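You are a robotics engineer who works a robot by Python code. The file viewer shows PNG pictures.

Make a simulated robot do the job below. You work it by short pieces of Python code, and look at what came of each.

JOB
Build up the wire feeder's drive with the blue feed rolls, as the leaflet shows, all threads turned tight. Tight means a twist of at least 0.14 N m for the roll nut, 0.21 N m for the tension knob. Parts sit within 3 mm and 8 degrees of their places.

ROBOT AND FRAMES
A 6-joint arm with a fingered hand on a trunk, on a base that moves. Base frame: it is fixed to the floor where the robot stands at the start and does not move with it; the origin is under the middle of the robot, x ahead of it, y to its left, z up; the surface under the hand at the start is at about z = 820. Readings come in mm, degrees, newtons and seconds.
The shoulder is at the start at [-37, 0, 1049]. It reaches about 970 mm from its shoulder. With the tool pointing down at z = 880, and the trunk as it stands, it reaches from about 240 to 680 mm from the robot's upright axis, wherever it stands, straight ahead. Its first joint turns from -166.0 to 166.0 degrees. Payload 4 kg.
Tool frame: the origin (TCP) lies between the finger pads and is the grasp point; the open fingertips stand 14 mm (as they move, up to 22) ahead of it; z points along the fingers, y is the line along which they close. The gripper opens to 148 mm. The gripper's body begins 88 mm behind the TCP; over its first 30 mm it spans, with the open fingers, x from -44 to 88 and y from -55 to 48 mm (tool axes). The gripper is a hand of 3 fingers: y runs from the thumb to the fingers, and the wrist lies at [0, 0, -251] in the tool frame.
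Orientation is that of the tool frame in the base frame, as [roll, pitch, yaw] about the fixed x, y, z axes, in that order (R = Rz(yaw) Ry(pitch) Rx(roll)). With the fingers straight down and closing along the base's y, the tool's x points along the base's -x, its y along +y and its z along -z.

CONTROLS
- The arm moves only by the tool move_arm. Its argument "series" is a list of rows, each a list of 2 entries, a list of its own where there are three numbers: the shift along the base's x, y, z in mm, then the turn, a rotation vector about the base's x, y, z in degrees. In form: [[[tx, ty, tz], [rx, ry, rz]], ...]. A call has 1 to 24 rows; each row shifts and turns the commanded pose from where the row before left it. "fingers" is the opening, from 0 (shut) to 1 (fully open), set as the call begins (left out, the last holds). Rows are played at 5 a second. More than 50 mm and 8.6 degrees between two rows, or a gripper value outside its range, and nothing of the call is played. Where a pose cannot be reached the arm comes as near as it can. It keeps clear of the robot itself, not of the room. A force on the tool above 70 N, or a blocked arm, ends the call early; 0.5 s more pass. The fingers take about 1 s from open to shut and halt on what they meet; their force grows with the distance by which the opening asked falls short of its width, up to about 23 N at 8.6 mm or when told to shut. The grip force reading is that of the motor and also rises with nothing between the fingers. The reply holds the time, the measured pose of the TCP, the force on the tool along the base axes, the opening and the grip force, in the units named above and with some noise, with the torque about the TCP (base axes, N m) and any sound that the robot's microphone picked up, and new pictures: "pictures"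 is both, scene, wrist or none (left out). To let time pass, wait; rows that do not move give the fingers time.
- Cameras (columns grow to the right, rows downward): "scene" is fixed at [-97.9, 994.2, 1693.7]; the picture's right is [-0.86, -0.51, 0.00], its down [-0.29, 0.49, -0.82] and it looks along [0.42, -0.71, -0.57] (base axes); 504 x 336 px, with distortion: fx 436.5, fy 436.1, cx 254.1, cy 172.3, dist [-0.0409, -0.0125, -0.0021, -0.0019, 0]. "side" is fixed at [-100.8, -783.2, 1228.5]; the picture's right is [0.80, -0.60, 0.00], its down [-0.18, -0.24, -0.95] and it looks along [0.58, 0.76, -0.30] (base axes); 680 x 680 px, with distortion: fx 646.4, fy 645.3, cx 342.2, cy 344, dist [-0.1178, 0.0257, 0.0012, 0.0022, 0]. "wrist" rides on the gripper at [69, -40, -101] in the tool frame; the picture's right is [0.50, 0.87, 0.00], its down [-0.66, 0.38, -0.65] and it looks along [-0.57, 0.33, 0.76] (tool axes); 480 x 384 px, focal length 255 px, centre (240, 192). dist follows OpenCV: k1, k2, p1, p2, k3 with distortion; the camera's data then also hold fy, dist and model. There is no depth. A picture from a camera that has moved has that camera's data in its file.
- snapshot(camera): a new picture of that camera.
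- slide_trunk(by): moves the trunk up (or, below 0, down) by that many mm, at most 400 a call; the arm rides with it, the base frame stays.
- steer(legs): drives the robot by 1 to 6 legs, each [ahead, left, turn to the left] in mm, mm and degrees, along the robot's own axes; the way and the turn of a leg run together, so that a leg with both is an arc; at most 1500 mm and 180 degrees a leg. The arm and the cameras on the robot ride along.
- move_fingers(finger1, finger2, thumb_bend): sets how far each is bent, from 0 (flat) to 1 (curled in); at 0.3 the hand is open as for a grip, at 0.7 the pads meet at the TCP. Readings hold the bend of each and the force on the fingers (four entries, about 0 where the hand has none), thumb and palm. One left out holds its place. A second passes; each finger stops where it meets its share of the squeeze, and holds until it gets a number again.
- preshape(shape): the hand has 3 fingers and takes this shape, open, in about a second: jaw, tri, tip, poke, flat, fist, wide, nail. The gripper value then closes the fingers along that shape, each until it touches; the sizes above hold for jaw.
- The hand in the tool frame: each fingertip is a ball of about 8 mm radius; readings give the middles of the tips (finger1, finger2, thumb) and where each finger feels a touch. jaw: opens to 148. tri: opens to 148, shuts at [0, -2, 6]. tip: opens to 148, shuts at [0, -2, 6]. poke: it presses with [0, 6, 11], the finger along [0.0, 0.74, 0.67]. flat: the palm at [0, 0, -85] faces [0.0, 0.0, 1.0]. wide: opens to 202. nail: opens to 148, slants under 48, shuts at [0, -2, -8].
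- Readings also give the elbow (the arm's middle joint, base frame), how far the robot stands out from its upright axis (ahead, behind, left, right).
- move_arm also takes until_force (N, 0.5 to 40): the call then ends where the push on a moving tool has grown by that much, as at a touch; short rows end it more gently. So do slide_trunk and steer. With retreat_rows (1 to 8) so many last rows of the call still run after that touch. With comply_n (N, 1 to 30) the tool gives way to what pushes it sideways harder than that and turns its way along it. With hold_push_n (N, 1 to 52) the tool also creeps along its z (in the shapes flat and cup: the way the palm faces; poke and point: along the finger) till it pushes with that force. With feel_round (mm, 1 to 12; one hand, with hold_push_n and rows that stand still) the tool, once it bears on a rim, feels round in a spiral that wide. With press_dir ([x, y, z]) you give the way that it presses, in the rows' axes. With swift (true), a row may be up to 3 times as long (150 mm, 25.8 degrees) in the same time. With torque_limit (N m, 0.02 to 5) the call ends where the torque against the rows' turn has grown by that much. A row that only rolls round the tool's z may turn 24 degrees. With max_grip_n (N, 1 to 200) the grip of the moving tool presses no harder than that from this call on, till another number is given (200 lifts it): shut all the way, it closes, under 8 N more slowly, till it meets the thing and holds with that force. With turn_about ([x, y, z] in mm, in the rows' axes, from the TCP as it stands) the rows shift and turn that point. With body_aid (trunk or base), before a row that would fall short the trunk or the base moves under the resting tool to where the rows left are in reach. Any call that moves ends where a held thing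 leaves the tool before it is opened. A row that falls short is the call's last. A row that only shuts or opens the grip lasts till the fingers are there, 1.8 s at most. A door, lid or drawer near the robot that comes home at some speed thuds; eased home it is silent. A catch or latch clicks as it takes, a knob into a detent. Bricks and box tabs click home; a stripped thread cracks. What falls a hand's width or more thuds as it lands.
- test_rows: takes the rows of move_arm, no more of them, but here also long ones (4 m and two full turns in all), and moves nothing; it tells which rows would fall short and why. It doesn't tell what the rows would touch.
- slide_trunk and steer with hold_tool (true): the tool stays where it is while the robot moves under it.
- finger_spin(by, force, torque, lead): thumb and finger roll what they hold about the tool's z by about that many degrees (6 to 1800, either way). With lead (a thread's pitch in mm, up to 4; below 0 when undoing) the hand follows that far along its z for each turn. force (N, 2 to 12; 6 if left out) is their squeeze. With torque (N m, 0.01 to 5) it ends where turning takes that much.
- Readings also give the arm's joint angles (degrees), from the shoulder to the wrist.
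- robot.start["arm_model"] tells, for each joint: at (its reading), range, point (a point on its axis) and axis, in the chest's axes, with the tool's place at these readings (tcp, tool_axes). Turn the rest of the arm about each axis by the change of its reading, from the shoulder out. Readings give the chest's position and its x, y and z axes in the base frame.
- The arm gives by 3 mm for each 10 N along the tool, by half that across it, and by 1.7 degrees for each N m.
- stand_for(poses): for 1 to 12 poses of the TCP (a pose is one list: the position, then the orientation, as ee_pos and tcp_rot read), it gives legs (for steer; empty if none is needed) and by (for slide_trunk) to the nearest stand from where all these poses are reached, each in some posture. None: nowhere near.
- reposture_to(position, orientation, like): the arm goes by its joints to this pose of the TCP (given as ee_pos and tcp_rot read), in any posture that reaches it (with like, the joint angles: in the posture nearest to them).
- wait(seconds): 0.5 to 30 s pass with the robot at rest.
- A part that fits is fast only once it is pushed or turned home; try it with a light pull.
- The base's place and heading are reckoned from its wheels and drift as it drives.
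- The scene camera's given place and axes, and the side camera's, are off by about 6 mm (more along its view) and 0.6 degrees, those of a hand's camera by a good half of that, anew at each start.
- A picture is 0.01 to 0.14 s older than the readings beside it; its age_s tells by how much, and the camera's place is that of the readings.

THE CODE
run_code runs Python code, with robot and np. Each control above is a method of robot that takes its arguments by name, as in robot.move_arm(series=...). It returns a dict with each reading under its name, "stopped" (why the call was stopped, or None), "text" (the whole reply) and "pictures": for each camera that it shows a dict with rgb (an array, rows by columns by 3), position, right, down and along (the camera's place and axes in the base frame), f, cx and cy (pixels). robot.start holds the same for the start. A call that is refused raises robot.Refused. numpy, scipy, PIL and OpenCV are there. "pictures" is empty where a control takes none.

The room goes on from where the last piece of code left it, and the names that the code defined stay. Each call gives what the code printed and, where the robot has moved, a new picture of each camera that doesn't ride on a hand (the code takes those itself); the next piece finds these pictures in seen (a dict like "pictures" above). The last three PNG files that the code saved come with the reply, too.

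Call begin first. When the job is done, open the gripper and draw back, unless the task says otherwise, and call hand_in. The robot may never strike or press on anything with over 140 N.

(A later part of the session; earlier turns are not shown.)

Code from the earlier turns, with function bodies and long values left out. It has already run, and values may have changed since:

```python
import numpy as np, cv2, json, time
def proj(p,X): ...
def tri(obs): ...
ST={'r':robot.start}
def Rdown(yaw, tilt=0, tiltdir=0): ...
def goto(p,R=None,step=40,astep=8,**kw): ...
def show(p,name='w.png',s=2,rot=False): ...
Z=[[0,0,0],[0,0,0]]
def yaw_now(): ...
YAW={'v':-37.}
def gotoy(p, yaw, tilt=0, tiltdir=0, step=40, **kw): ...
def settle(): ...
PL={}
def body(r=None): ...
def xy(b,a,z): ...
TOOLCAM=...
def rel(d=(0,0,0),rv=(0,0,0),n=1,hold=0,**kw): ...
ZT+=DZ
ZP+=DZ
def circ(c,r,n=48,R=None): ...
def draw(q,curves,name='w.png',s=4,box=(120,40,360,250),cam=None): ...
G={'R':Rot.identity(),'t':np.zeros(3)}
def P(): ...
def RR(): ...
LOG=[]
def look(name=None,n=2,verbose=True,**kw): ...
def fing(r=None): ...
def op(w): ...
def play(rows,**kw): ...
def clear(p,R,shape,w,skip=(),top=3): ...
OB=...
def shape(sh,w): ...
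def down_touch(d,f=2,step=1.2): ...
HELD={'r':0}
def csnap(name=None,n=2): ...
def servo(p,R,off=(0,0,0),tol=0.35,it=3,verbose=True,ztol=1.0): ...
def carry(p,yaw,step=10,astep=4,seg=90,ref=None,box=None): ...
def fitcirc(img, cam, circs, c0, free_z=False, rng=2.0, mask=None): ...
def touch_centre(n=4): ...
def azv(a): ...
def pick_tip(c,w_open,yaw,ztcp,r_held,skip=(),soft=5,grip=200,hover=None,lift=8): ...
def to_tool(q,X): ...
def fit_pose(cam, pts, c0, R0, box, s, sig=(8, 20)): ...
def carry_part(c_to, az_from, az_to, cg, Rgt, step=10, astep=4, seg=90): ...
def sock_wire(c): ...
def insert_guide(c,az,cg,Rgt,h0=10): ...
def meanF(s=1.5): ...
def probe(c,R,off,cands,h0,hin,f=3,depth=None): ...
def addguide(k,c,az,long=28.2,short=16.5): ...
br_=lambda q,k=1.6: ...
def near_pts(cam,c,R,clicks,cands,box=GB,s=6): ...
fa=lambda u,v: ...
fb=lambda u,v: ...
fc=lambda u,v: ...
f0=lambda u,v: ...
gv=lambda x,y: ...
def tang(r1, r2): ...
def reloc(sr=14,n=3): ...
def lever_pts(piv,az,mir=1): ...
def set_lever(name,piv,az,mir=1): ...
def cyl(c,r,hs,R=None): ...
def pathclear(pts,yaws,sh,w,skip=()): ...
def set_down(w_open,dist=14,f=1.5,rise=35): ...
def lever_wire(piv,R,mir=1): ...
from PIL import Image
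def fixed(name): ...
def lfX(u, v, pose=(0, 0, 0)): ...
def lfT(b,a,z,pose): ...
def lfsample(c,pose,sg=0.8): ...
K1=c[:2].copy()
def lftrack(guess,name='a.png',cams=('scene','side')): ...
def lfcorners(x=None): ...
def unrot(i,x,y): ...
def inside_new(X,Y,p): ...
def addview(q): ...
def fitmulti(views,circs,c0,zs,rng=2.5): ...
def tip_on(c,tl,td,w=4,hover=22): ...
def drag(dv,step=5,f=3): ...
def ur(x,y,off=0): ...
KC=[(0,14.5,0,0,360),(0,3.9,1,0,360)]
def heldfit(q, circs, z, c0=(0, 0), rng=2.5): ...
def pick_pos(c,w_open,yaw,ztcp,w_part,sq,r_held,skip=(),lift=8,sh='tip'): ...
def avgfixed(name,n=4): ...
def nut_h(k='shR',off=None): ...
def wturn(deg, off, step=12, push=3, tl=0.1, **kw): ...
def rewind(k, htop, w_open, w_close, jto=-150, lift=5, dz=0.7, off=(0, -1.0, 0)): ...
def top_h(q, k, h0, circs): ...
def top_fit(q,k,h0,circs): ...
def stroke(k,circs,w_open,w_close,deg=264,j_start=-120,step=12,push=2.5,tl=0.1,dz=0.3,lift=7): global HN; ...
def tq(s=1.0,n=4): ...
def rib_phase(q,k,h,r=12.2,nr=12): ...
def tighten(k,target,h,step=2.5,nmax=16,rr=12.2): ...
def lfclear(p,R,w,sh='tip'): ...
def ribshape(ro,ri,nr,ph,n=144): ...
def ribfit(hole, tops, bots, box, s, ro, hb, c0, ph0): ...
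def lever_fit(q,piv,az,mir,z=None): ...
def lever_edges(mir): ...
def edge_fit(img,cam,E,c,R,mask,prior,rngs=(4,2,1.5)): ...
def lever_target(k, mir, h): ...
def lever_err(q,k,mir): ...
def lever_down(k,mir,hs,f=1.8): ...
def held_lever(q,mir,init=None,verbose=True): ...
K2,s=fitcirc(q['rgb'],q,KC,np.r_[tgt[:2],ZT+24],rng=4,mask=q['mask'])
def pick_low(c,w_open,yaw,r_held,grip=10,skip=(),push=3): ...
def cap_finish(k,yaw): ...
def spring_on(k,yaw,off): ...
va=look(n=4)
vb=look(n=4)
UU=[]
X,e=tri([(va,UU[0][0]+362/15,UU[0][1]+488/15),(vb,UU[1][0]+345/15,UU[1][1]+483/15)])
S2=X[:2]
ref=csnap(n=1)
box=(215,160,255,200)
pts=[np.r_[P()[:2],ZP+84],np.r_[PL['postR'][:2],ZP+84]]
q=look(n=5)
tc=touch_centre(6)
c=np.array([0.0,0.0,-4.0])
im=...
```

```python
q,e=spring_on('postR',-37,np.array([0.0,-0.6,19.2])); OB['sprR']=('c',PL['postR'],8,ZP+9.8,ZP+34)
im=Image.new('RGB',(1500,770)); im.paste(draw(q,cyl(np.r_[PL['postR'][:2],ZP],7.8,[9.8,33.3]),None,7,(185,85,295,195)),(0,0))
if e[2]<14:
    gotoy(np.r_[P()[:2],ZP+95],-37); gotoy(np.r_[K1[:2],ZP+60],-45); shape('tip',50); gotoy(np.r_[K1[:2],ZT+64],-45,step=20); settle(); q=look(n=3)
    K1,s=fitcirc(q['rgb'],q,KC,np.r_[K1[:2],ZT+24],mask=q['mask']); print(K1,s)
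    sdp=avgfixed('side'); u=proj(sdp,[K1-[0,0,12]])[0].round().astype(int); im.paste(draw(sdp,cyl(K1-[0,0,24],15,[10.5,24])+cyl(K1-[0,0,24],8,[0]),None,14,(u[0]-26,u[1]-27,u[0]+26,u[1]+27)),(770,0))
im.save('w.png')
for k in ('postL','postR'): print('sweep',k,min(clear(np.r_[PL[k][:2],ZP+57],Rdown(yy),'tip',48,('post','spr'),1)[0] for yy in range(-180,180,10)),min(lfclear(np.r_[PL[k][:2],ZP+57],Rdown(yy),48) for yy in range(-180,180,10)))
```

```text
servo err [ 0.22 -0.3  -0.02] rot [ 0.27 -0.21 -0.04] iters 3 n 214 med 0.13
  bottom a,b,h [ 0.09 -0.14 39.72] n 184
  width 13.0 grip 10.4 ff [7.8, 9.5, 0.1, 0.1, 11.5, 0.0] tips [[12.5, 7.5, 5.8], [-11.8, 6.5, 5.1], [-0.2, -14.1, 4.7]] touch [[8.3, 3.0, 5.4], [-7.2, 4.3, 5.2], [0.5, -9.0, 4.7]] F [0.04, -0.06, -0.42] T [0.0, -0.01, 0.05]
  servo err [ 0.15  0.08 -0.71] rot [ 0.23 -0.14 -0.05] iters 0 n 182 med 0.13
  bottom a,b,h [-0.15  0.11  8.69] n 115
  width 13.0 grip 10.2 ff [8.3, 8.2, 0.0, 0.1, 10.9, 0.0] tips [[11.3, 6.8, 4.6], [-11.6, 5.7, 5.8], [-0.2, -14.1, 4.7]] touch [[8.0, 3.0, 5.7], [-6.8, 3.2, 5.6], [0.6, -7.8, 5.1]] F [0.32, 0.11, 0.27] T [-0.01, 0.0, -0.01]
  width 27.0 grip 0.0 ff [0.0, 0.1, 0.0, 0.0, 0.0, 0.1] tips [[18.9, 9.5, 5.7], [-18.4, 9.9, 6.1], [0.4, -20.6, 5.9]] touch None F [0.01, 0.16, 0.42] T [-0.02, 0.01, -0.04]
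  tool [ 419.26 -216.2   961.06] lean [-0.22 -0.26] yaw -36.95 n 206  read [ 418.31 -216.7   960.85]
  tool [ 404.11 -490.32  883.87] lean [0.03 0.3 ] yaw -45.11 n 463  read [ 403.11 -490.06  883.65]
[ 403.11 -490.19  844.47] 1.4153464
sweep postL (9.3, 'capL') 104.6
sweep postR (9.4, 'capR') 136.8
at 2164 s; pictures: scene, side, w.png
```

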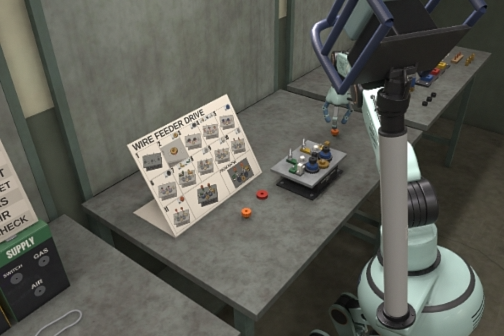

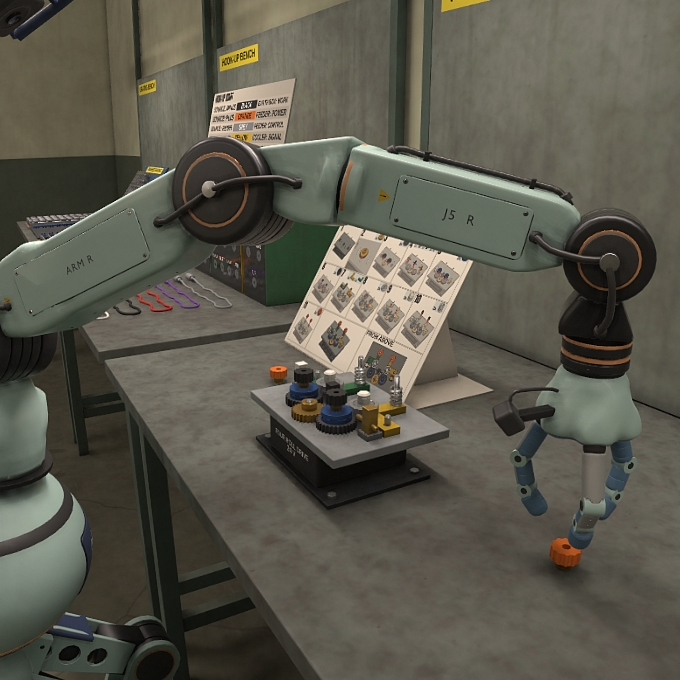

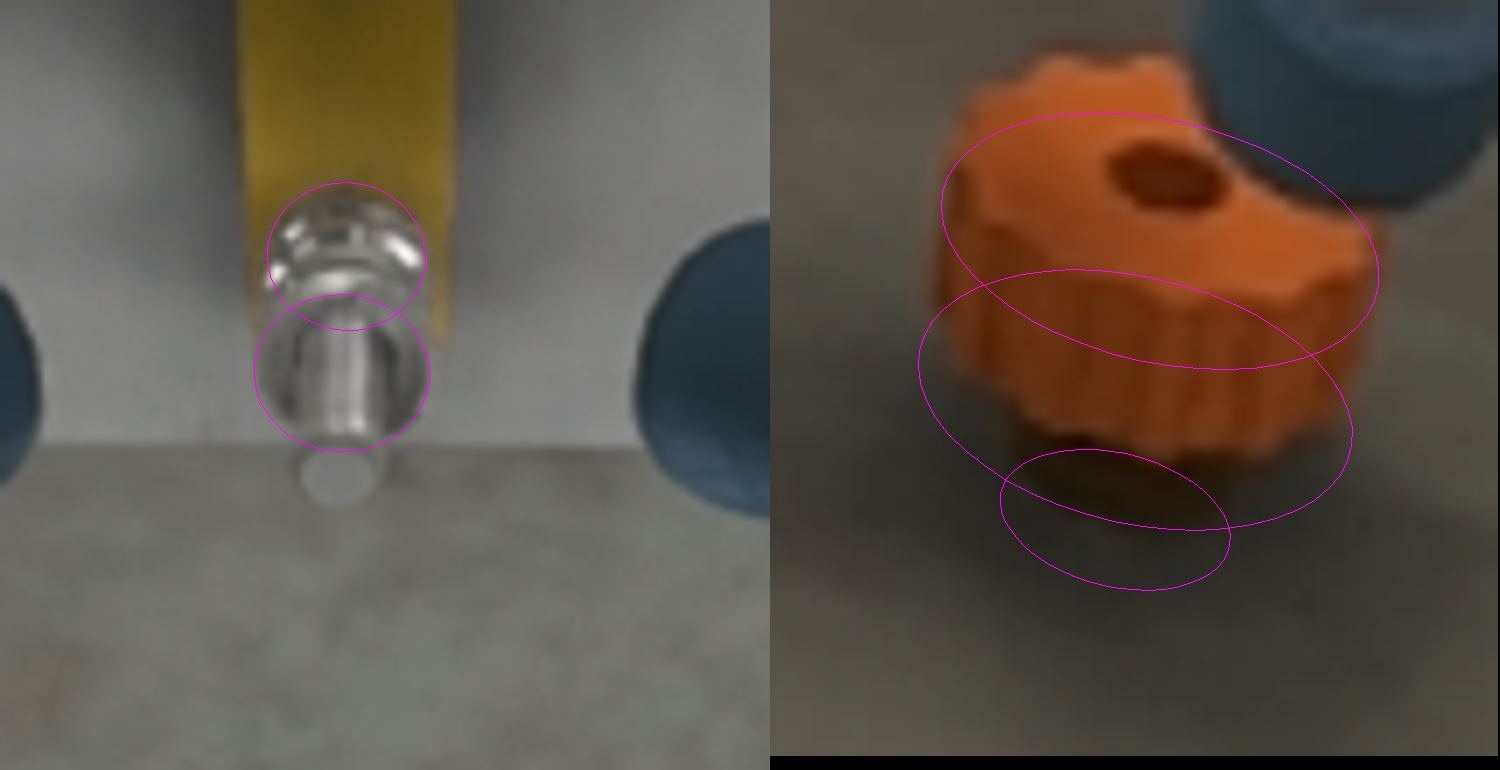

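```python
q0,q1=pick_tip(K1,44,-45,ZT+22.5,16,skip=('knob1',),soft=5,grip=10,hover=ZT+48,lift=8); OB.pop('knob1')
ref=csnap(n=1); box=(205,150,270,205)
pts=[xy(440,-330,ZT+50),xy(440,-320,ZP+90),np.r_[PL['postR'][:2],ZP+90]]; yws=[-35,-30,-15]
print(pathclear([P()]+pts,[-45]+yws,'tip',28))
for p,yw in zip(pts,yws): carry(p,yw,ref=ref,box=box)
fing(); body(); q=look(n=5); tc=touch_centre(8); print(tc)
zK=to_tool(q1,np.r_[q1['T'][:2],ZT+24])[2]; c,s=heldfit(q,KC,zK); print(c,s)
im=draw(q,[circ(c,15),circ(c,3.9),circ(c+[0,0,13.5],15),circ(to_tool(q,PL['postR']),3.0)],'w.png',10,(195,115,285,210),cam=TOOLCAM)
```

```text
clear [(136.5, 'plate'), (156.0, 'ylm'), (158.2, 'foot')]
  servo err [ 0.09 -0.33  0.53] rot [ 0.35 -0.14  0.12] iters 0 n 378 med 0.21
  servo err [-0.18  0.57 -0.16] rot [-0.34  0.03  0.11] iters 2 n 255 med 0.27
  width 23.3 grip 4.8 ff [4.7, 4.3, 0.1, 0.0, 5.1, 0.0] tips [[19.4, 10.8, 5.3], [-18.1, 9.2, 5.9], [-0.5, -19.3, 5.8]] touch [[14.0, 7.5, 6.0], [-12.6, 8.0, 5.7], [-0.2, -13.7, 5.6]] F [0.04, -0.08, -0.05] T [-0.03, 0.0, 0.05]
  width 24.1 grip 10.3 ff [9.0, 8.6, 0.0, 0.0, 9.4, 0.0] tips [[19.4, 10.8, 5.3], [-17.0, 9.6, 4.6], [-0.5, -19.3, 5.8]] touch [[14.6, 7.6, 6.2], [-12.5, 7.3, 5.8], [-1.1, -13.2, 6.6]] F [0.06, -0.02, 0.3] T [-0.02, -0.02, 0.02]
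  tool [ 403.3  -490.7   842.82] lean [0.05 0.32] yaw -45.12 n 223  read [ 403.01 -491.96  842.45]
  width 23.8 grip 9.8 ff [9.0, 8.5, 0.1, 0.0, 9.5, 0.0] tips [[17.0, 10.8, 6.7], [-16.9, 10.1, 5.7], [-0.5, -19.3, 5.8]] touch [[14.2, 7.3, 6.4], [-11.9, 8.1, 6.5], [-1.3, -13.5, 5.1]] F [0.02, 0.11, -0.12] T [-0.03, -0.01, 0.01]
(28.6, 'postR')
   at [ 399. -436.  861.] w 23.8 ff 9.1 8.5 9.4  held shift px [0.01 0.03] rot -0.2 cc 0.969
   at [ 395. -382.  871.] w 23.8 ff 8.9 8.4 9.4  held shift px [0.02 0.08] rot 0.0 cc 0.917
   at [ 396. -377.  927.] w 23.8 ff 9.0 8.5 9.4  held shift px [0.03 0.12] rot -0.0 cc 0.866
   at [ 397. -371.  980.] w 24.5 ff 9.6 8.9 10.3  held shift px [0.76 0.78] rot -0.3 cc 0.852
   at [ 409. -294.  980.] w 24.6 ff 10.1 9.0 10.2  held shift px [-0.09  1.11] rot -0.3 cc 0.791
   at [ 418. -217.  981.] w 25.3 ff 10.4 8.9 10.1  held shift px [0.43 0.51] rot -1.8 cc 0.791
  width 25.3 grip 9.7 ff [10.4, 8.9, 0.1, 0.1, 10.1, 0.0] tips [[18.1, 10.4, 5.3], [-16.3, 10.0, 4.9], [-0.5, -19.3, 5.8]] touch [[13.9, 6.5, 5.3], [-12.2, 8.2, 5.1], [-1.2, -14.7, 5.4]] F [-0.4, 0.1, -0.2] T [0.02, 0.03, 0.0]
{'ee_pos': [419.0, -215.3, 980.9], 'joint angles': [29.5, 10.7, 0.0, 93.4, 6.0, 66.4, -113.3], 'trunk travel left (down, up)': [-149.0, 167.0], 'robot x, y, heading': [35.3, 52.8, -6.5], 'stands out': [469.0, 316.0, 353.0, 286.0], 'chest position': [-27.1, 59.8, 1006.2], 'chest axes': [[0.974, -0.113, -0.1962], [0.1152, 0.9933, 0.0], [0.1949, -0.0226, 0.9806]]} None
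  tool [ 418.24 -216.43  980.62] lean [-0.26  0.  ] yaw -14.89 n 169  read [ 416.91 -216.8   981.05]
(array([0.48, 1.06]), 15.203044771186837, array([4.95, 5.74, 5.78]))
[-0.1   1.4  -1.64] 1.0092285
at 2191 s; pictures: scene, side, w.png
```

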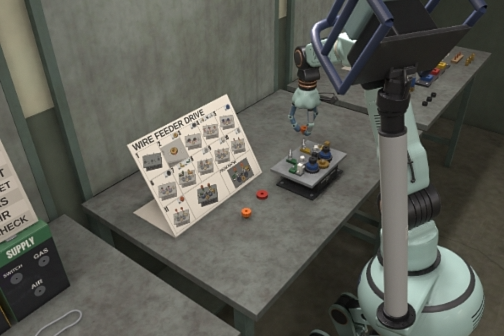

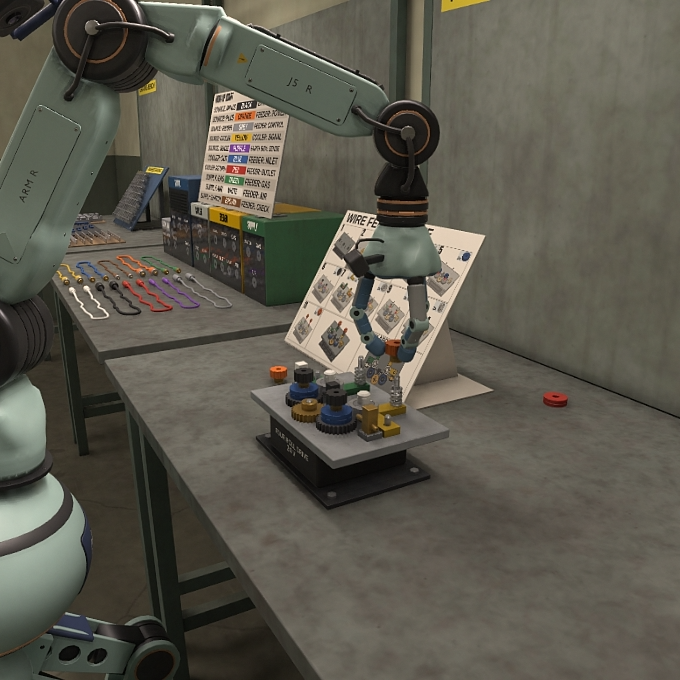

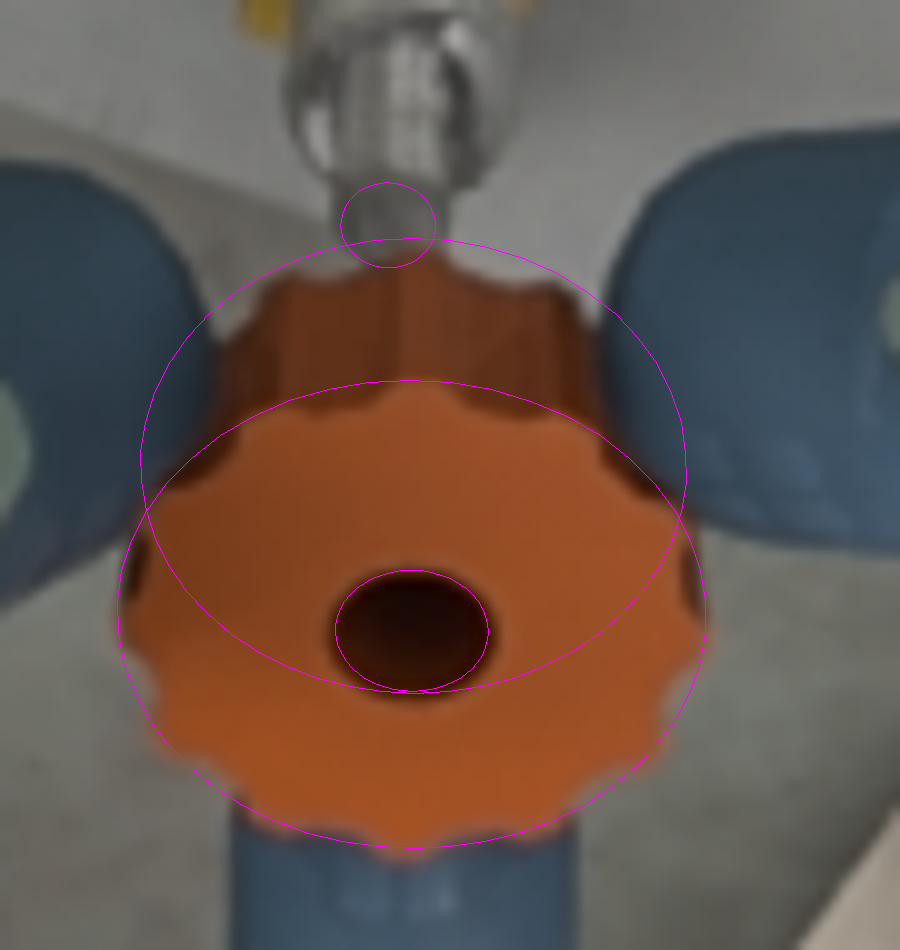

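```python
offK=np.array([0.0,1.3,22.3]); R=Rdown(-15); tg=np.r_[PL['postR'][:2],ZP+53]
goto(tg-R.apply(offK),R,step=5); q=servo(tg,R,off=offK,tol=0.3,it=4)
r=down_touch(20,2.2,step=0.7); F=meanF(1); print(F); fing(); q,e=nut_h('postR',offK)
sdp=avgfixed('side'); u=proj(sdp,[tg])[0].round().astype(int)
im=Image.new('RGB',(1540,760)); im.paste(draw(q,[circ(c,15),circ(c,3.9)],None,8,(195,115,285,210),cam=TOOLCAM),(0,0))
im.paste(draw(sdp,[],None,12,(u[0]-32,u[1]-26,u[0]+32,u[1]+37)),(760,0)); im.save('w.png')
```

```text
servo err [0.4  0.4  0.02] rot [ 0.39 -0.02 -0.11] iters 4 n 154 med 0.11
STOPPED stopped in row 23: the force on the tool changed by as much as was asked; the commanded pose now lies on the row's line, as far along as the tool got
[ 2.52  0.97 -0.88]
  width 24.3 grip 10.0 ff [8.8, 9.6, 0.0, 0.0, 7.8, 0.0] tips [[17.8, 10.8, 5.9], [-17.1, 10.2, 5.8], [-0.5, -19.3, 5.8]] touch [[13.4, 7.0, 6.3], [-11.6, 6.8, 6.5], [-1.0, -13.0, 5.3]] F [2.52, 0.98, -0.88] T [0.02, 0.0, 0.02]
  bottom a,b,h [-0.14 -0.03 38.08] n 141
at 2200 s; pictures: scene, side, w.png
```

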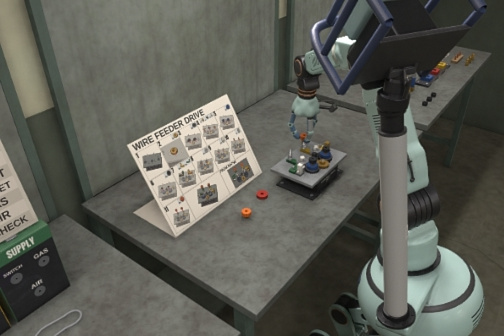

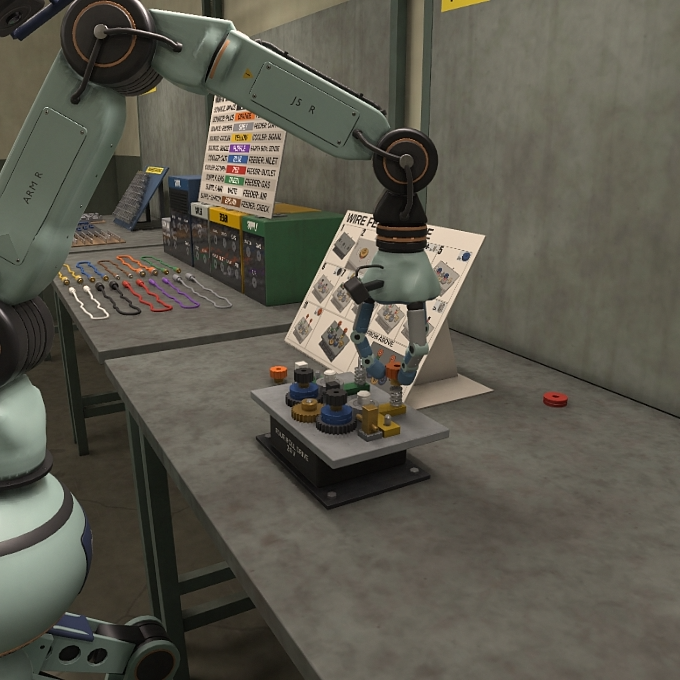

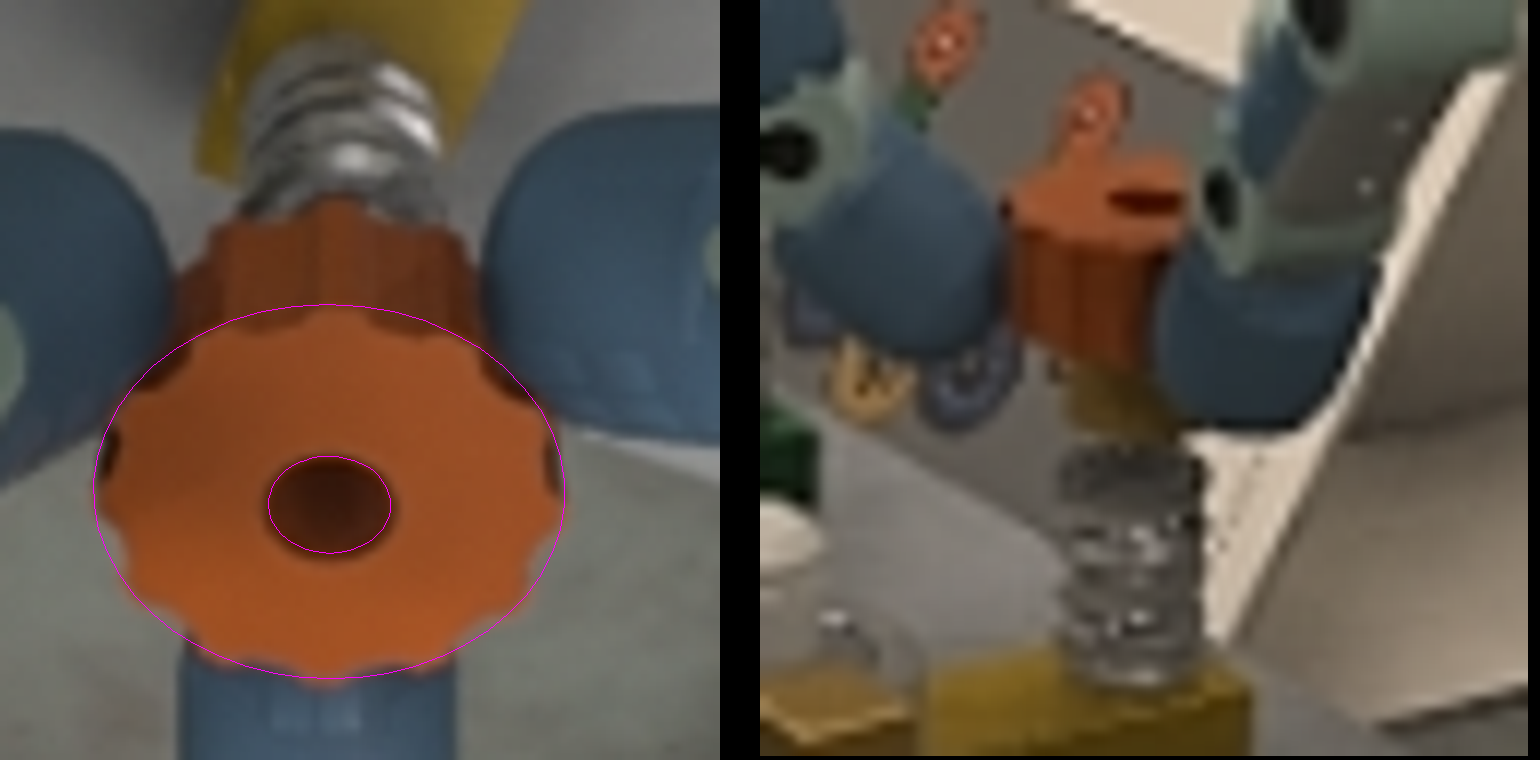

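```python
play([Z]*3,hold_push_n=3); q,e=nut_h('postR',offK)
r=wturn(264,offK,step=12,push=3,tl=0.12); q,e=nut_h('postR',offK); play([Z],max_grip_n=200) if False else None
HN=e[2]+24
def strokeK(k,deg=288,j_start=-140,step=12,push=2.5,tl=0.12,dz=-0.8,grip=14,w_open=50,circs=KC):
    global HN
    r=play([Z]*4,fingers=op(w_open)); ff=r['finger forces']
    assert max(ff)<0.5,('still touching',ff,r['gripper_width'])
    dj=ST['r']['joint angles'][6]-j_start; n=max(1,int(np.ceil(abs(dj)/22))); j0=ST['r']['joint angles'][6]
    r=play([[[0,0,3/n],[0,0,dj/n]]]*n); YAW['v']+=j0-r['joint angles'][6]; YAW['v']+=(yaw_now()-YAW['v']+180)%360-180
    R=Rdown(YAW['v']); off=(0,0.3,0); tg=np.r_[PL[k][:2],ZP+HN+dz]
    goto(tg-R.apply(off),R,step=3); q=look(n=3,verbose=False)
    t=top_fit(q,k,HN,circs); print('top',t); HN=t[0]
    tg=np.r_[PL[k][:2],ZP+HN+dz]; servo(tg,R,off=off,tol=0.35,ztol=0.5,it=3,verbose=False)
    if not deg: return q,None
    play([Z]*6,fingers=0.0,max_grip_n=grip)
    r=wturn(deg,off,step=step,push=push,tl=tl); return q,r
if not r['stopped']:
    for i in range(3):
        q,r=strokeK('postR',step=(12 if HN>59.5 else 6)); HN-=0.9
        if r['stopped']: break
print('torque held',tq()); fing()
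```

```text
bottom a,b,h [-0.08 -0.31 36.89] n 135
  turned 263.8 j7 150.2 T [0.04, 0.0, 0.03] F [1.1, 0.2, 3.1] ff [9.5, 9.4, 0.0, 0.0, 9.8, 0.0] None
  bottom a,b,h [ 0.6  -0.55 36.73] n 96
top (62.02, 0.09, 1.38)
  turned 288.8 j7 148.3 T [0.03, -0.05, 0.08] F [1.3, 2.0, 1.2] ff [11.7, 13.2, 0.0, 0.0, 15.7, 0.1] None
top (61.26, 0.43, 1.45)
  turned 287.8 j7 147.6 T [-0.02, -0.01, 0.02] F [3.3, -1.4, 2.8] ff [14.0, 13.2, 0.0, 0.0, 12.7, 0.1] None
top (60.22, 0.34, 1.41)
  turned 288.9 j7 148.4 T [0.01, 0.01, 0.04] F [-0.9, -0.6, 3.0] ff [11.1, 10.1, 0.1, 0.0, 10.9, 0.0] None
torque held 0.025
  width 24.7 grip 14.0 ff [13.1, 11.8, 0.0, 0.0, 12.7, 0.0] tips [[16.4, 9.6, 6.0], [-18.2, 10.0, 4.6], [0.1, -18.7, 6.2]] touch [[12.8, 7.0, 6.1], [-13.3, 8.3, 5.0], [-0.5, -13.9, 5.6]] F [0.39, -0.25, 3.04] T [-0.02, -0.02, 0.05]
at 2253 s; pictures: scene, side
```

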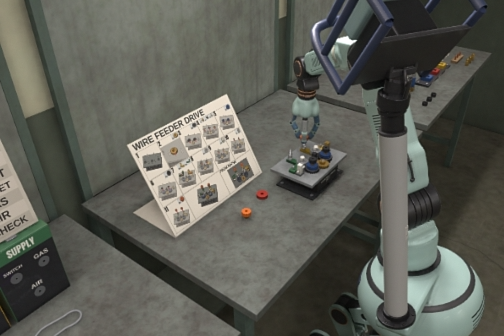

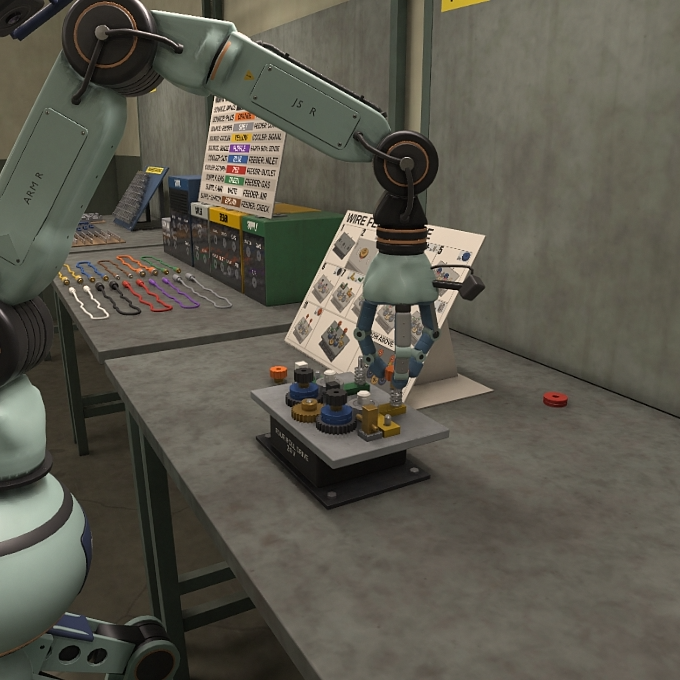

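```python
for i in range(4):
    q,r=strokeK('postR',step=6,grip=18); HN-=0.9
    if r['stopped']: break
print('torque held',tq()); fing(); print(YAW)
q=look(n=3); print(top_fit(q,'postR',HN+0.5,KC))
sdp=avgfixed('side'); draw(sdp,[],'w.png',12,(u[0]-32,u[1]-26,u[0]+32,u[1]+37))
```

```text
top (59.37, 0.36, 1.46)
  turned 288.1 j7 147.6 T [-0.02, -0.02, 0.09] F [0.9, -0.1, 2.4] ff [14.7, 13.6, 0.0, 0.0, 15.8, 0.0] None
top (58.44, 0.28, 1.46)
STOPPED stopped in row 8: the torque grew by the amount asked; the commanded pose is now the measured one
  turned 40.4 j7 -99.7 T [0.05, 0.03, 0.13] F [-0.3, -0.2, 0.7] ff [16.6, 15.9, 0.0, 0.0, 15.7, 0.1] stopped in row 8: the torque grew by the amount asked; the commanded pose is now the measured one
torque held 0.128
  width 26.8 grip 18.0 ff [16.3, 15.9, 0.0, 0.1, 15.8, 0.0] tips [[17.1, 10.1, 5.0], [-16.9, 9.8, 5.5], [0.5, -19.9, 4.7]] touch [[13.0, 7.1, 4.7], [-11.8, 7.6, 4.6], [-0.2, -14.4, 5.2]] F [-0.95, 0.02, 0.75] T [0.03, -0.02, 0.12]
{'v': -28.44383050263427}
  tool [ 418.26 -217.29  947.24] lean [-0.46  0.02] yaw -28.37 n 139  read [ 417.21 -216.6   946.75]
(57.51, 0.0, 0.85)
at 2287 s; pictures: scene, side, w.png
```

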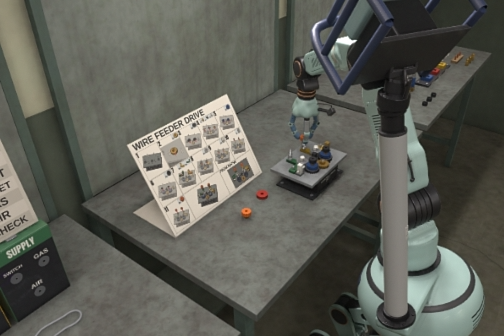

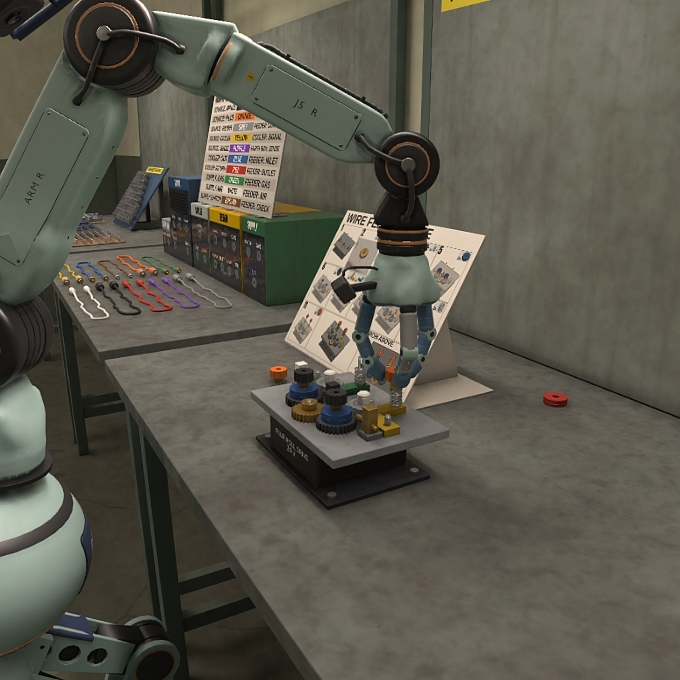

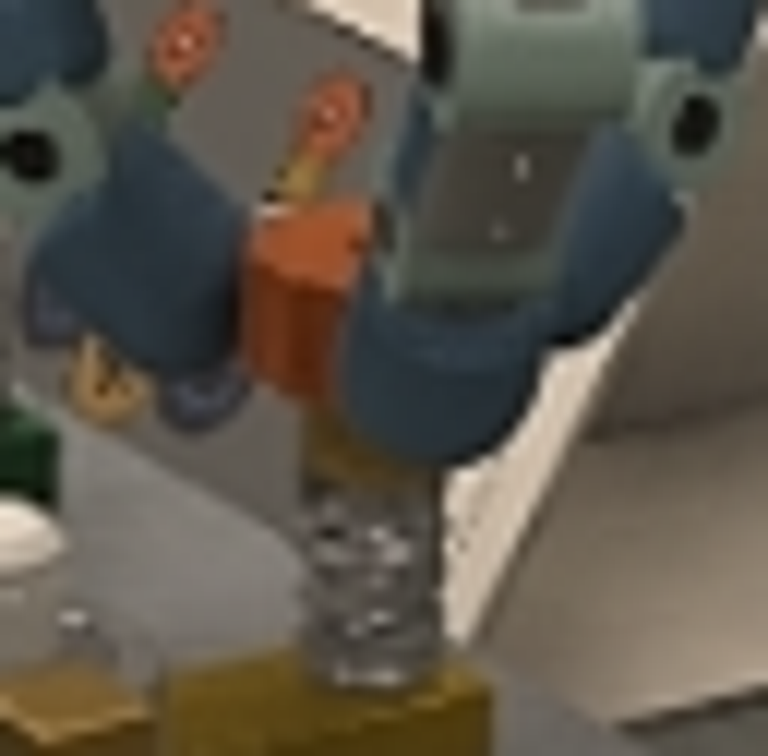

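```python
def tighten(k,target,h,step=3,nmax=25,rr=14.3):
    T=tq(); print('  start',T)
    for i in range(nmax):
        ta=G['R'].inv().apply(RR().apply([0,0.3,0])).tolist()
        r=play([[[0,0,0],[0,0,-step/2]]]*2,turn_about=ta); T=tq(); YAW['v']+=(yaw_now()-YAW['v']+180)%360-180
        q=look(verbose=False); print('  j7',ST['r']['joint angles'][6],'T',T,'F',ST['r']['wrist_force'],'ff',ST['r']['finger forces'],'rib',rib_phase(q,k,h,rr))
        if T>=target or any('crack' in t for t in LOG[-2:]): break
    return q
play([Z]*5,fingers=0.0,max_grip_n=200); fing()
q=tighten('postR',0.31,58,nmax=14); print(tq(n=8))
draw(q,[],'w.png',8,(195,115,285,210))
```

```text
width 26.9 grip 22.8 ff [19.8, 19.4, 0.0, 0.0, 19.7, 0.1] tips [[17.1, 10.1, 5.0], [-16.9, 9.8, 5.5], [0.5, -19.9, 4.7]] touch [[12.9, 6.6, 5.1], [-12.5, 7.7, 4.9], [0.3, -14.0, 4.7]] F [-0.99, 0.23, 0.42] T [0.01, 0.05, 0.15]
  start 0.133
  j7 -97.2 T 0.135 F [-0.1, -1.2, -1.1] ff [19.8, 20.1, 0.0, 0.1, 19.6, 0.0] rib 1.4
  j7 -94.5 T 0.167 F [-0.8, 1.5, -1.4] ff [21.0, 19.9, 0.0, 0.0, 19.3, 0.0] rib -0.9
  j7 -91.1 T 0.167 F [-0.8, -1.1, 0.3] ff [21.0, 20.9, 0.0, 0.0, 21.2, 0.0] rib -3.6
  j7 -88.4 T 0.177 F [-1.3, -1.1, 0.0] ff [20.8, 20.9, 0.0, 0.1, 20.9, 0.1] rib -6.5
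  j7 -85.5 T 0.19 F [-0.1, -0.9, -0.1] ff [20.9, 20.9, 0.1, 0.0, 20.8, 0.1] rib -9.4
  j7 -82.4 T 0.205 F [-2.3, 2.3, 0.6] ff [21.9, 19.8, 0.1, 0.0, 20.2, 0.0] rib -11.6
  j7 -79.8 T 0.208 F [-2.9, 1.9, 0.3] ff [21.7, 19.5, 0.0, 0.0, 20.4, 0.0] rib -13.6
  j7 -76.4 T 0.203 F [-1.3, 2.0, 0.8] ff [22.0, 19.4, 0.1, 0.1, 20.2, 0.1] rib 12.8
  j7 -73.7 T 0.195 F [-3.9, 0.5, -0.5] ff [21.5, 18.9, 0.0, 0.0, 20.7, 0.1] rib 10.2
  j7 -70.8 T 0.22 F [-0.4, 0.2, -0.3] ff [21.8, 20.1, 0.0, 0.0, 20.2, 0.1] rib 7.4
  j7 -67.6 T 0.222 F [-2.8, 3.1, 0.5] ff [22.5, 18.9, 0.0, 0.0, 20.0, 0.0] rib 5.3
  j7 -64.5 T 0.247 F [-1.0, 0.5, -0.2] ff [21.8, 20.3, 0.0, 0.1, 20.2, 0.1] rib 2.4
  j7 -61.8 T 0.26 F [-1.9, 2.6, 1.0] ff [22.4, 19.3, 0.0, 0.0, 20.7, 0.0] rib -0.6
  j7 -58.7 T 0.273 F [-3.7, 1.9, 0.4] ff [22.4, 19.3, 0.0, 0.0, 21.1, 0.0] rib -3.1
0.268
at 2336 s; pictures: scene, side, w.png
```

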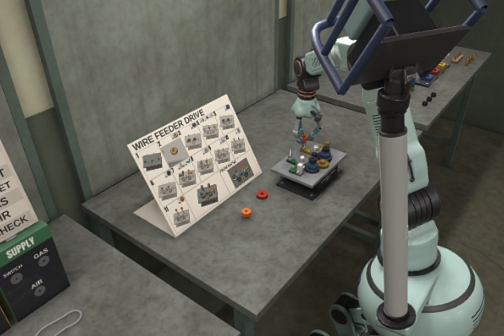

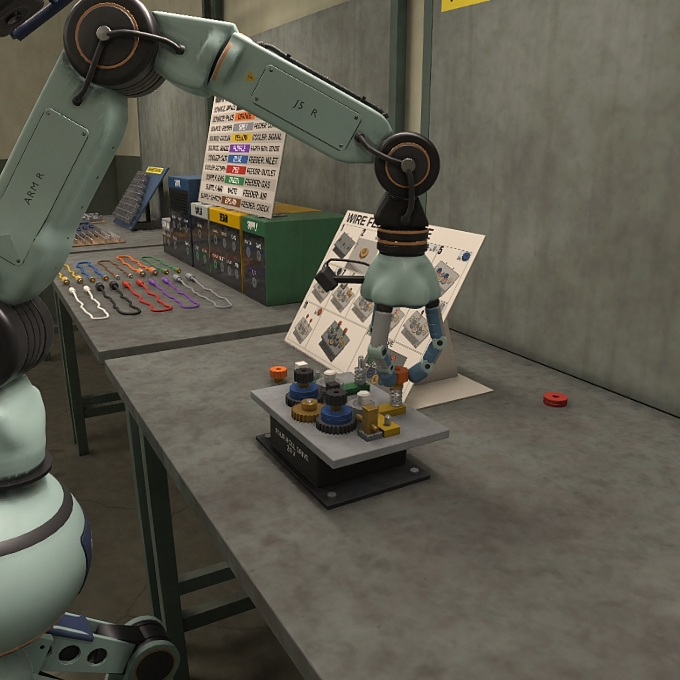

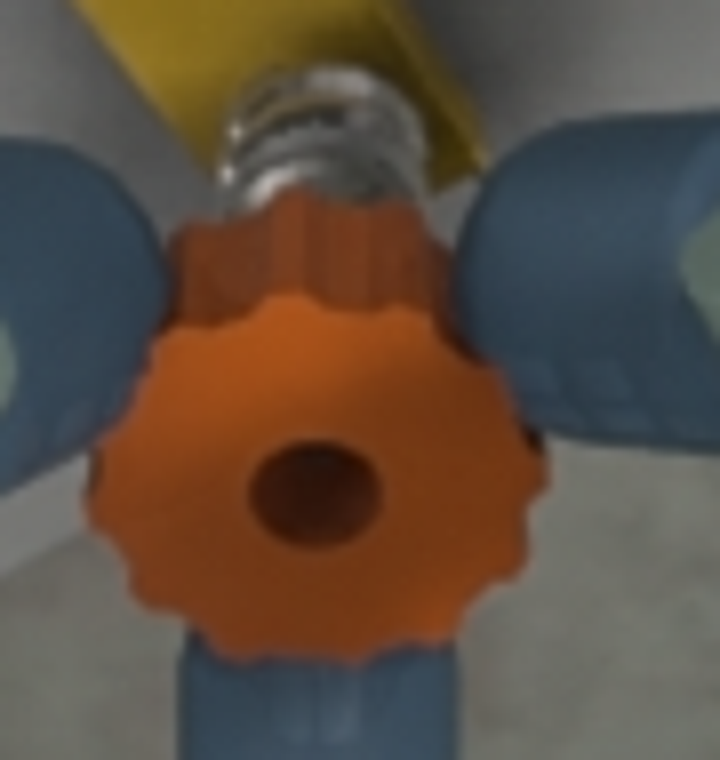

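```python
q=tighten('postR',0.315,58,nmax=7); print(tq(n=8))
r=play([Z]*5,fingers=op(50)); fing(); print('free torque',tq()); HELD['r']=0
rel((0,0,36),n=6); q=look(n=3); print(top_fit(q,'postR',58,KC)); OB['knobR']=('c',PL['postR'],15.3,ZP+34,ZP+58.5)
im=Image.new('RGB',(1540,760)); sdp=avgfixed('side'); im.paste(draw(sdp,[],None,12,(u[0]-32,u[1]-26,u[0]+32,u[1]+37)),(760,0))
gotoy(np.r_[P()[:2],ZP+105],-60); gotoy(xy(420,170,ZP+100),-45); gotoy(np.r_[K2[:2],ZT+64],-45,step=20); settle(); q=look(n=3)
K2,s=fitcirc(q['rgb'],q,KC,np.r_[K2[:2],ZT+24],mask=q['mask']); print(K2,s,lfclear(np.r_[K2[:2],ZT+22],Rdown(-45),44))
im.paste(draw(q,cyl(K2-[0,0,24],15,[11,24]),None,8,(190,90,280,185)),(0,0)); im.save('w.png')
```

```text
start 0.27
  j7 -55.9 T 0.268 F [-1.9, 2.5, 0.1] ff [22.2, 19.7, 0.1, 0.0, 21.0, 0.0] rib -5.9
  j7 -52.9 T 0.312 F [-2.1, 2.2, 0.2] ff [21.9, 19.1, 0.0, 0.1, 20.6, 0.0] rib -8.5
  j7 -49.9 T 0.31 F [-2.1, 3.5, -0.5] ff [22.2, 19.0, 0.1, 0.0, 21.0, 0.0] rib -11.4
  j7 -47.0 T 0.323 F [-2.3, 2.3, -0.8] ff [22.4, 19.5, 0.1, 0.0, 22.2, 0.1] rib -13.9
0.325
  width 49.9 grip 0.2 ff [0.0, 0.0, 0.1, 0.0, 0.0, 0.1] tips [[28.7, 16.3, 5.7], [-28.4, 15.1, 5.8], [0.1, -32.9, 6.3]] touch None F [-0.43, 0.5, -0.03] T [-0.04, 0.0, 0.02]
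free torque 0.0
  tool [ 418.57 -217.85  982.8 ] lean [-0.1   0.36] yaw -82.19 n 223  read [ 418.61 -219.    982.25]
(58.29, -0.12, 1.21)
  tool [451.43 121.5  883.65] lean [-0.26 -0.1 ] yaw -44.77 n 205  read [450.18 121.52 884.35]
[451.06 120.71 844.47] 1.4924802 58.7
at 2366 s; pictures: scene, side, w.png
```

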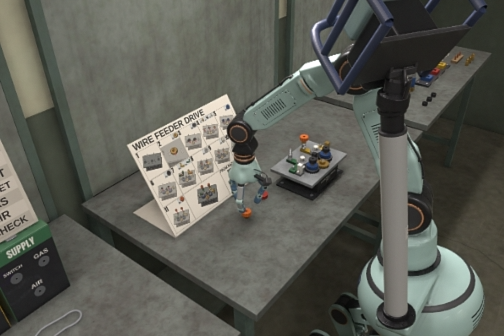

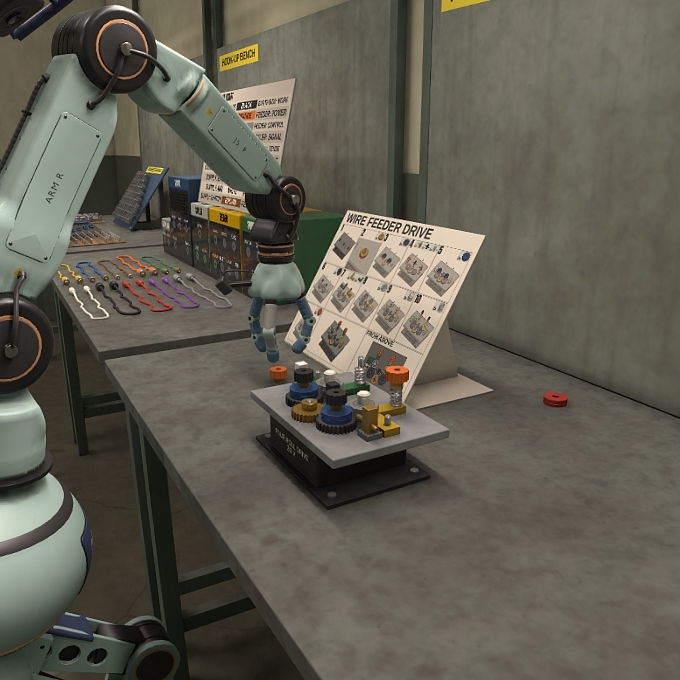

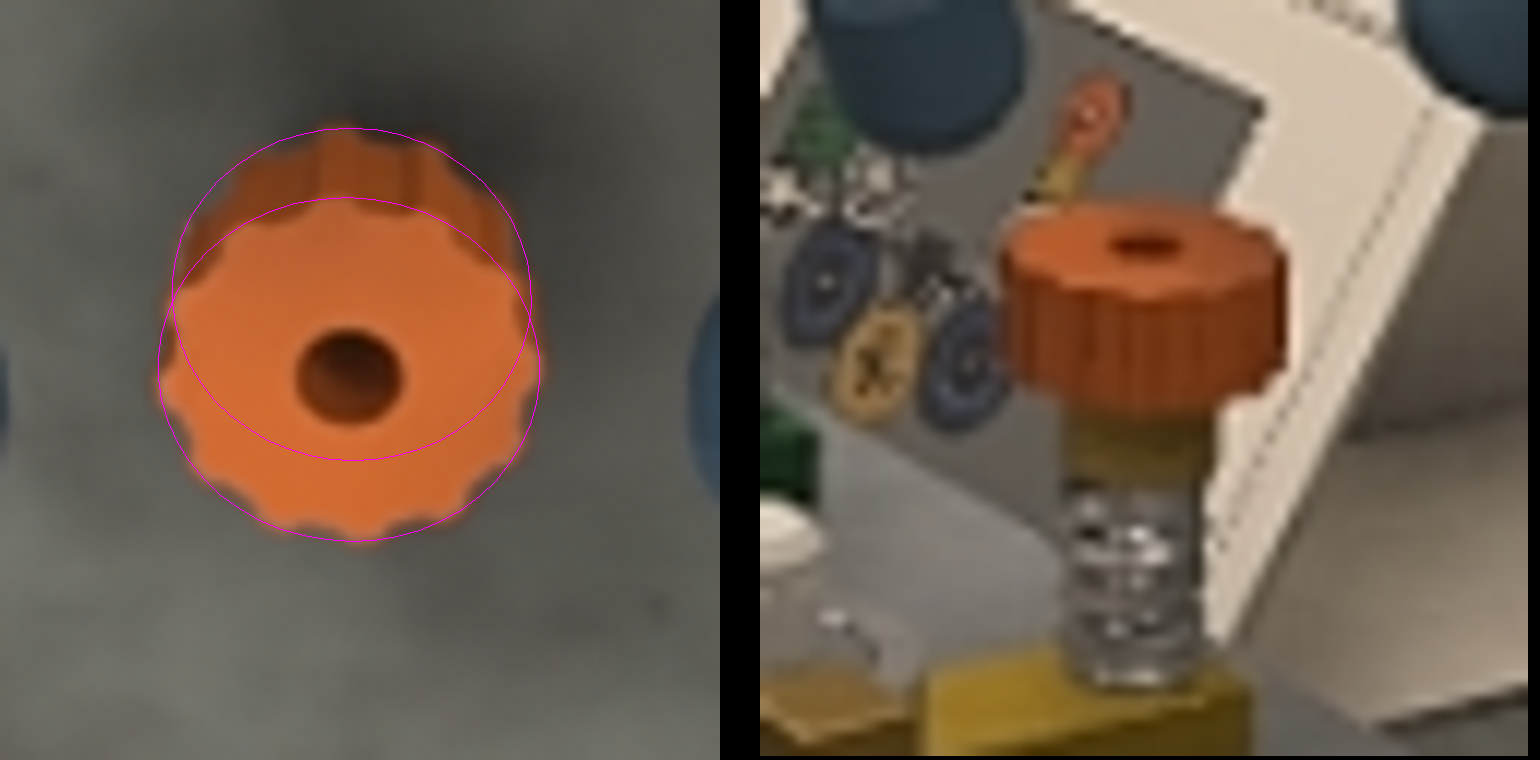

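```python
import inspect
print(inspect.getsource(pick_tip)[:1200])
print(OB['knobR'],OB['sprL'])
body(); print(YAW, HELD)
for h in (57,60,66,76):
  for w in (28,50):
    res=[]
    for y in range(-180,180,15):
        c=clear(np.r_[PL['postL'][:2],ZP+h],Rdown(y),'tip',w,skip=('postL','sprL'),top=1)[0]; res.append((c[0],c[1],y))
    print(h,w,sorted(res)[:3])
q=look(); show(q) if False else None
```

```text
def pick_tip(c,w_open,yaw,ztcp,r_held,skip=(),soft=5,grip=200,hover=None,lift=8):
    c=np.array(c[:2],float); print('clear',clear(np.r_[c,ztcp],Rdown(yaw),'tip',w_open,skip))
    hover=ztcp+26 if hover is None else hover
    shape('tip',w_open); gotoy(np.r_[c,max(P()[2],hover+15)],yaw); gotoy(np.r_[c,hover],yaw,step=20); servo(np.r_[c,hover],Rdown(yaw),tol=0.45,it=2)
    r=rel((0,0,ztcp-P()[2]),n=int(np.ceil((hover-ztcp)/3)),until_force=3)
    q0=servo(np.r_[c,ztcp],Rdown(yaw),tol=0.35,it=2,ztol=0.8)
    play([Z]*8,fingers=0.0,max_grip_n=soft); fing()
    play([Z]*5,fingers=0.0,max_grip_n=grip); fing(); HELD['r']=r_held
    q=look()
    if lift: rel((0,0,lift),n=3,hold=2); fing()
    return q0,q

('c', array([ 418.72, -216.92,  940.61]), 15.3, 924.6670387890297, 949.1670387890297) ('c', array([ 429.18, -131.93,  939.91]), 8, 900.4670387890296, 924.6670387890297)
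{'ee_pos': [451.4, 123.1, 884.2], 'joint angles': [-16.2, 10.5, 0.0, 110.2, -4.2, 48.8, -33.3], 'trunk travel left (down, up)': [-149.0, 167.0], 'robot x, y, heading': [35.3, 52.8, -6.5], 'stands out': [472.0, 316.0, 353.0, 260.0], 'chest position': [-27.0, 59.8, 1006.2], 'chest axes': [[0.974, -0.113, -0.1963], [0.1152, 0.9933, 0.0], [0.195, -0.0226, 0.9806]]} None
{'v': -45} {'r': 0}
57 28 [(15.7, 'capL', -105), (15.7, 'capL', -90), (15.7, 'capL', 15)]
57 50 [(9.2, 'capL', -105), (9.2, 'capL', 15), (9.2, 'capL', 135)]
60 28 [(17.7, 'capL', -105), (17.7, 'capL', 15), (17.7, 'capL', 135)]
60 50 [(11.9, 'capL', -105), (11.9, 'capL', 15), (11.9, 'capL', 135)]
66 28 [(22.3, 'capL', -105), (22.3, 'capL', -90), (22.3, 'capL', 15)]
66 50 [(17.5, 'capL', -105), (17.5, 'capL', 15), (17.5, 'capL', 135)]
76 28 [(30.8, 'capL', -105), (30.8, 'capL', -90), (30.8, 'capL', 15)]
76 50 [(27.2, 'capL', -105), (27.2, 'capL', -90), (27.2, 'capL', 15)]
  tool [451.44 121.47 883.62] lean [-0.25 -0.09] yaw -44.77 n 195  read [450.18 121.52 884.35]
at 2366 s; pictures: none, as the robot has not moved
```

```python
q0,q1=pick_tip(K2,44,-45,ZT+22.5,16,skip=('knob2',),soft=5,grip=10,hover=ZT+48,lift=8)
ob_k2=OB.pop('knob2')
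refK=csnap(n=1)
from PIL import Image
Image.fromarray(np.clip(refK['rgb'],0,255).astype(np.uint8)).resize((960,768)).save('k2held.png')
print(ST['r']['gripper_width'],ST['r']['wrist_force'])
```

```text
clear [(67.3, 'red1'), (123.9, 'plate'), (139.1, 'tubeL')]
  servo err [-0.34  0.21 -0.46] rot [-0.21  0.13 -0.24] iters 0 n 171 med 0.3
  servo err [-0.24  0.12  0.5 ] rot [-0.27  0.15 -0.26] iters 0 n 113 med 0.29
  width 24.9 grip 5.2 ff [4.5, 4.6, 0.0, 0.1, 4.7, 0.0] tips [[18.6, 11.7, 5.9], [-17.0, 10.1, 6.6], [0.1, -19.4, 6.0]] touch [[13.4, 8.0, 6.8], [-12.5, 8.3, 6.1], [-0.3, -12.5, 5.9]] F [0.04, 0.0, 0.01] T [0.02, -0.01, -0.01]
  width 24.9 grip 10.3 ff [8.9, 8.9, 0.0, 0.0, 9.3, 0.1] tips [[18.1, 10.3, 5.7], [-17.0, 10.1, 6.6], [0.1, -19.4, 6.0]] touch [[13.2, 7.9, 4.8], [-12.3, 8.5, 5.8], [0.2, -12.9, 6.4]] F [0.12, -0.08, -0.1] T [-0.01, 0.0, 0.01]
  tool [451.29 120.71 842.45] lean [0.19 0.24] yaw -44.73 n 110  read [450.17 120.72 842.25]
  width 24.9 grip 10.1 ff [9.0, 8.9, 0.0, 0.0, 9.3, 0.0] tips [[18.1, 10.3, 5.7], [-17.0, 10.1, 6.6], [0.1, -19.4, 6.0]] touch [[13.2, 8.1, 5.5], [-12.3, 8.4, 6.3], [-0.2, -13.2, 6.4]] F [0.32, 0.1, 0.03] T [0.02, 0.0, -0.01]
24.9 [0.3, -0.2, -0.9]
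at 2375 s; pictures: scene, side, k2held.png
```

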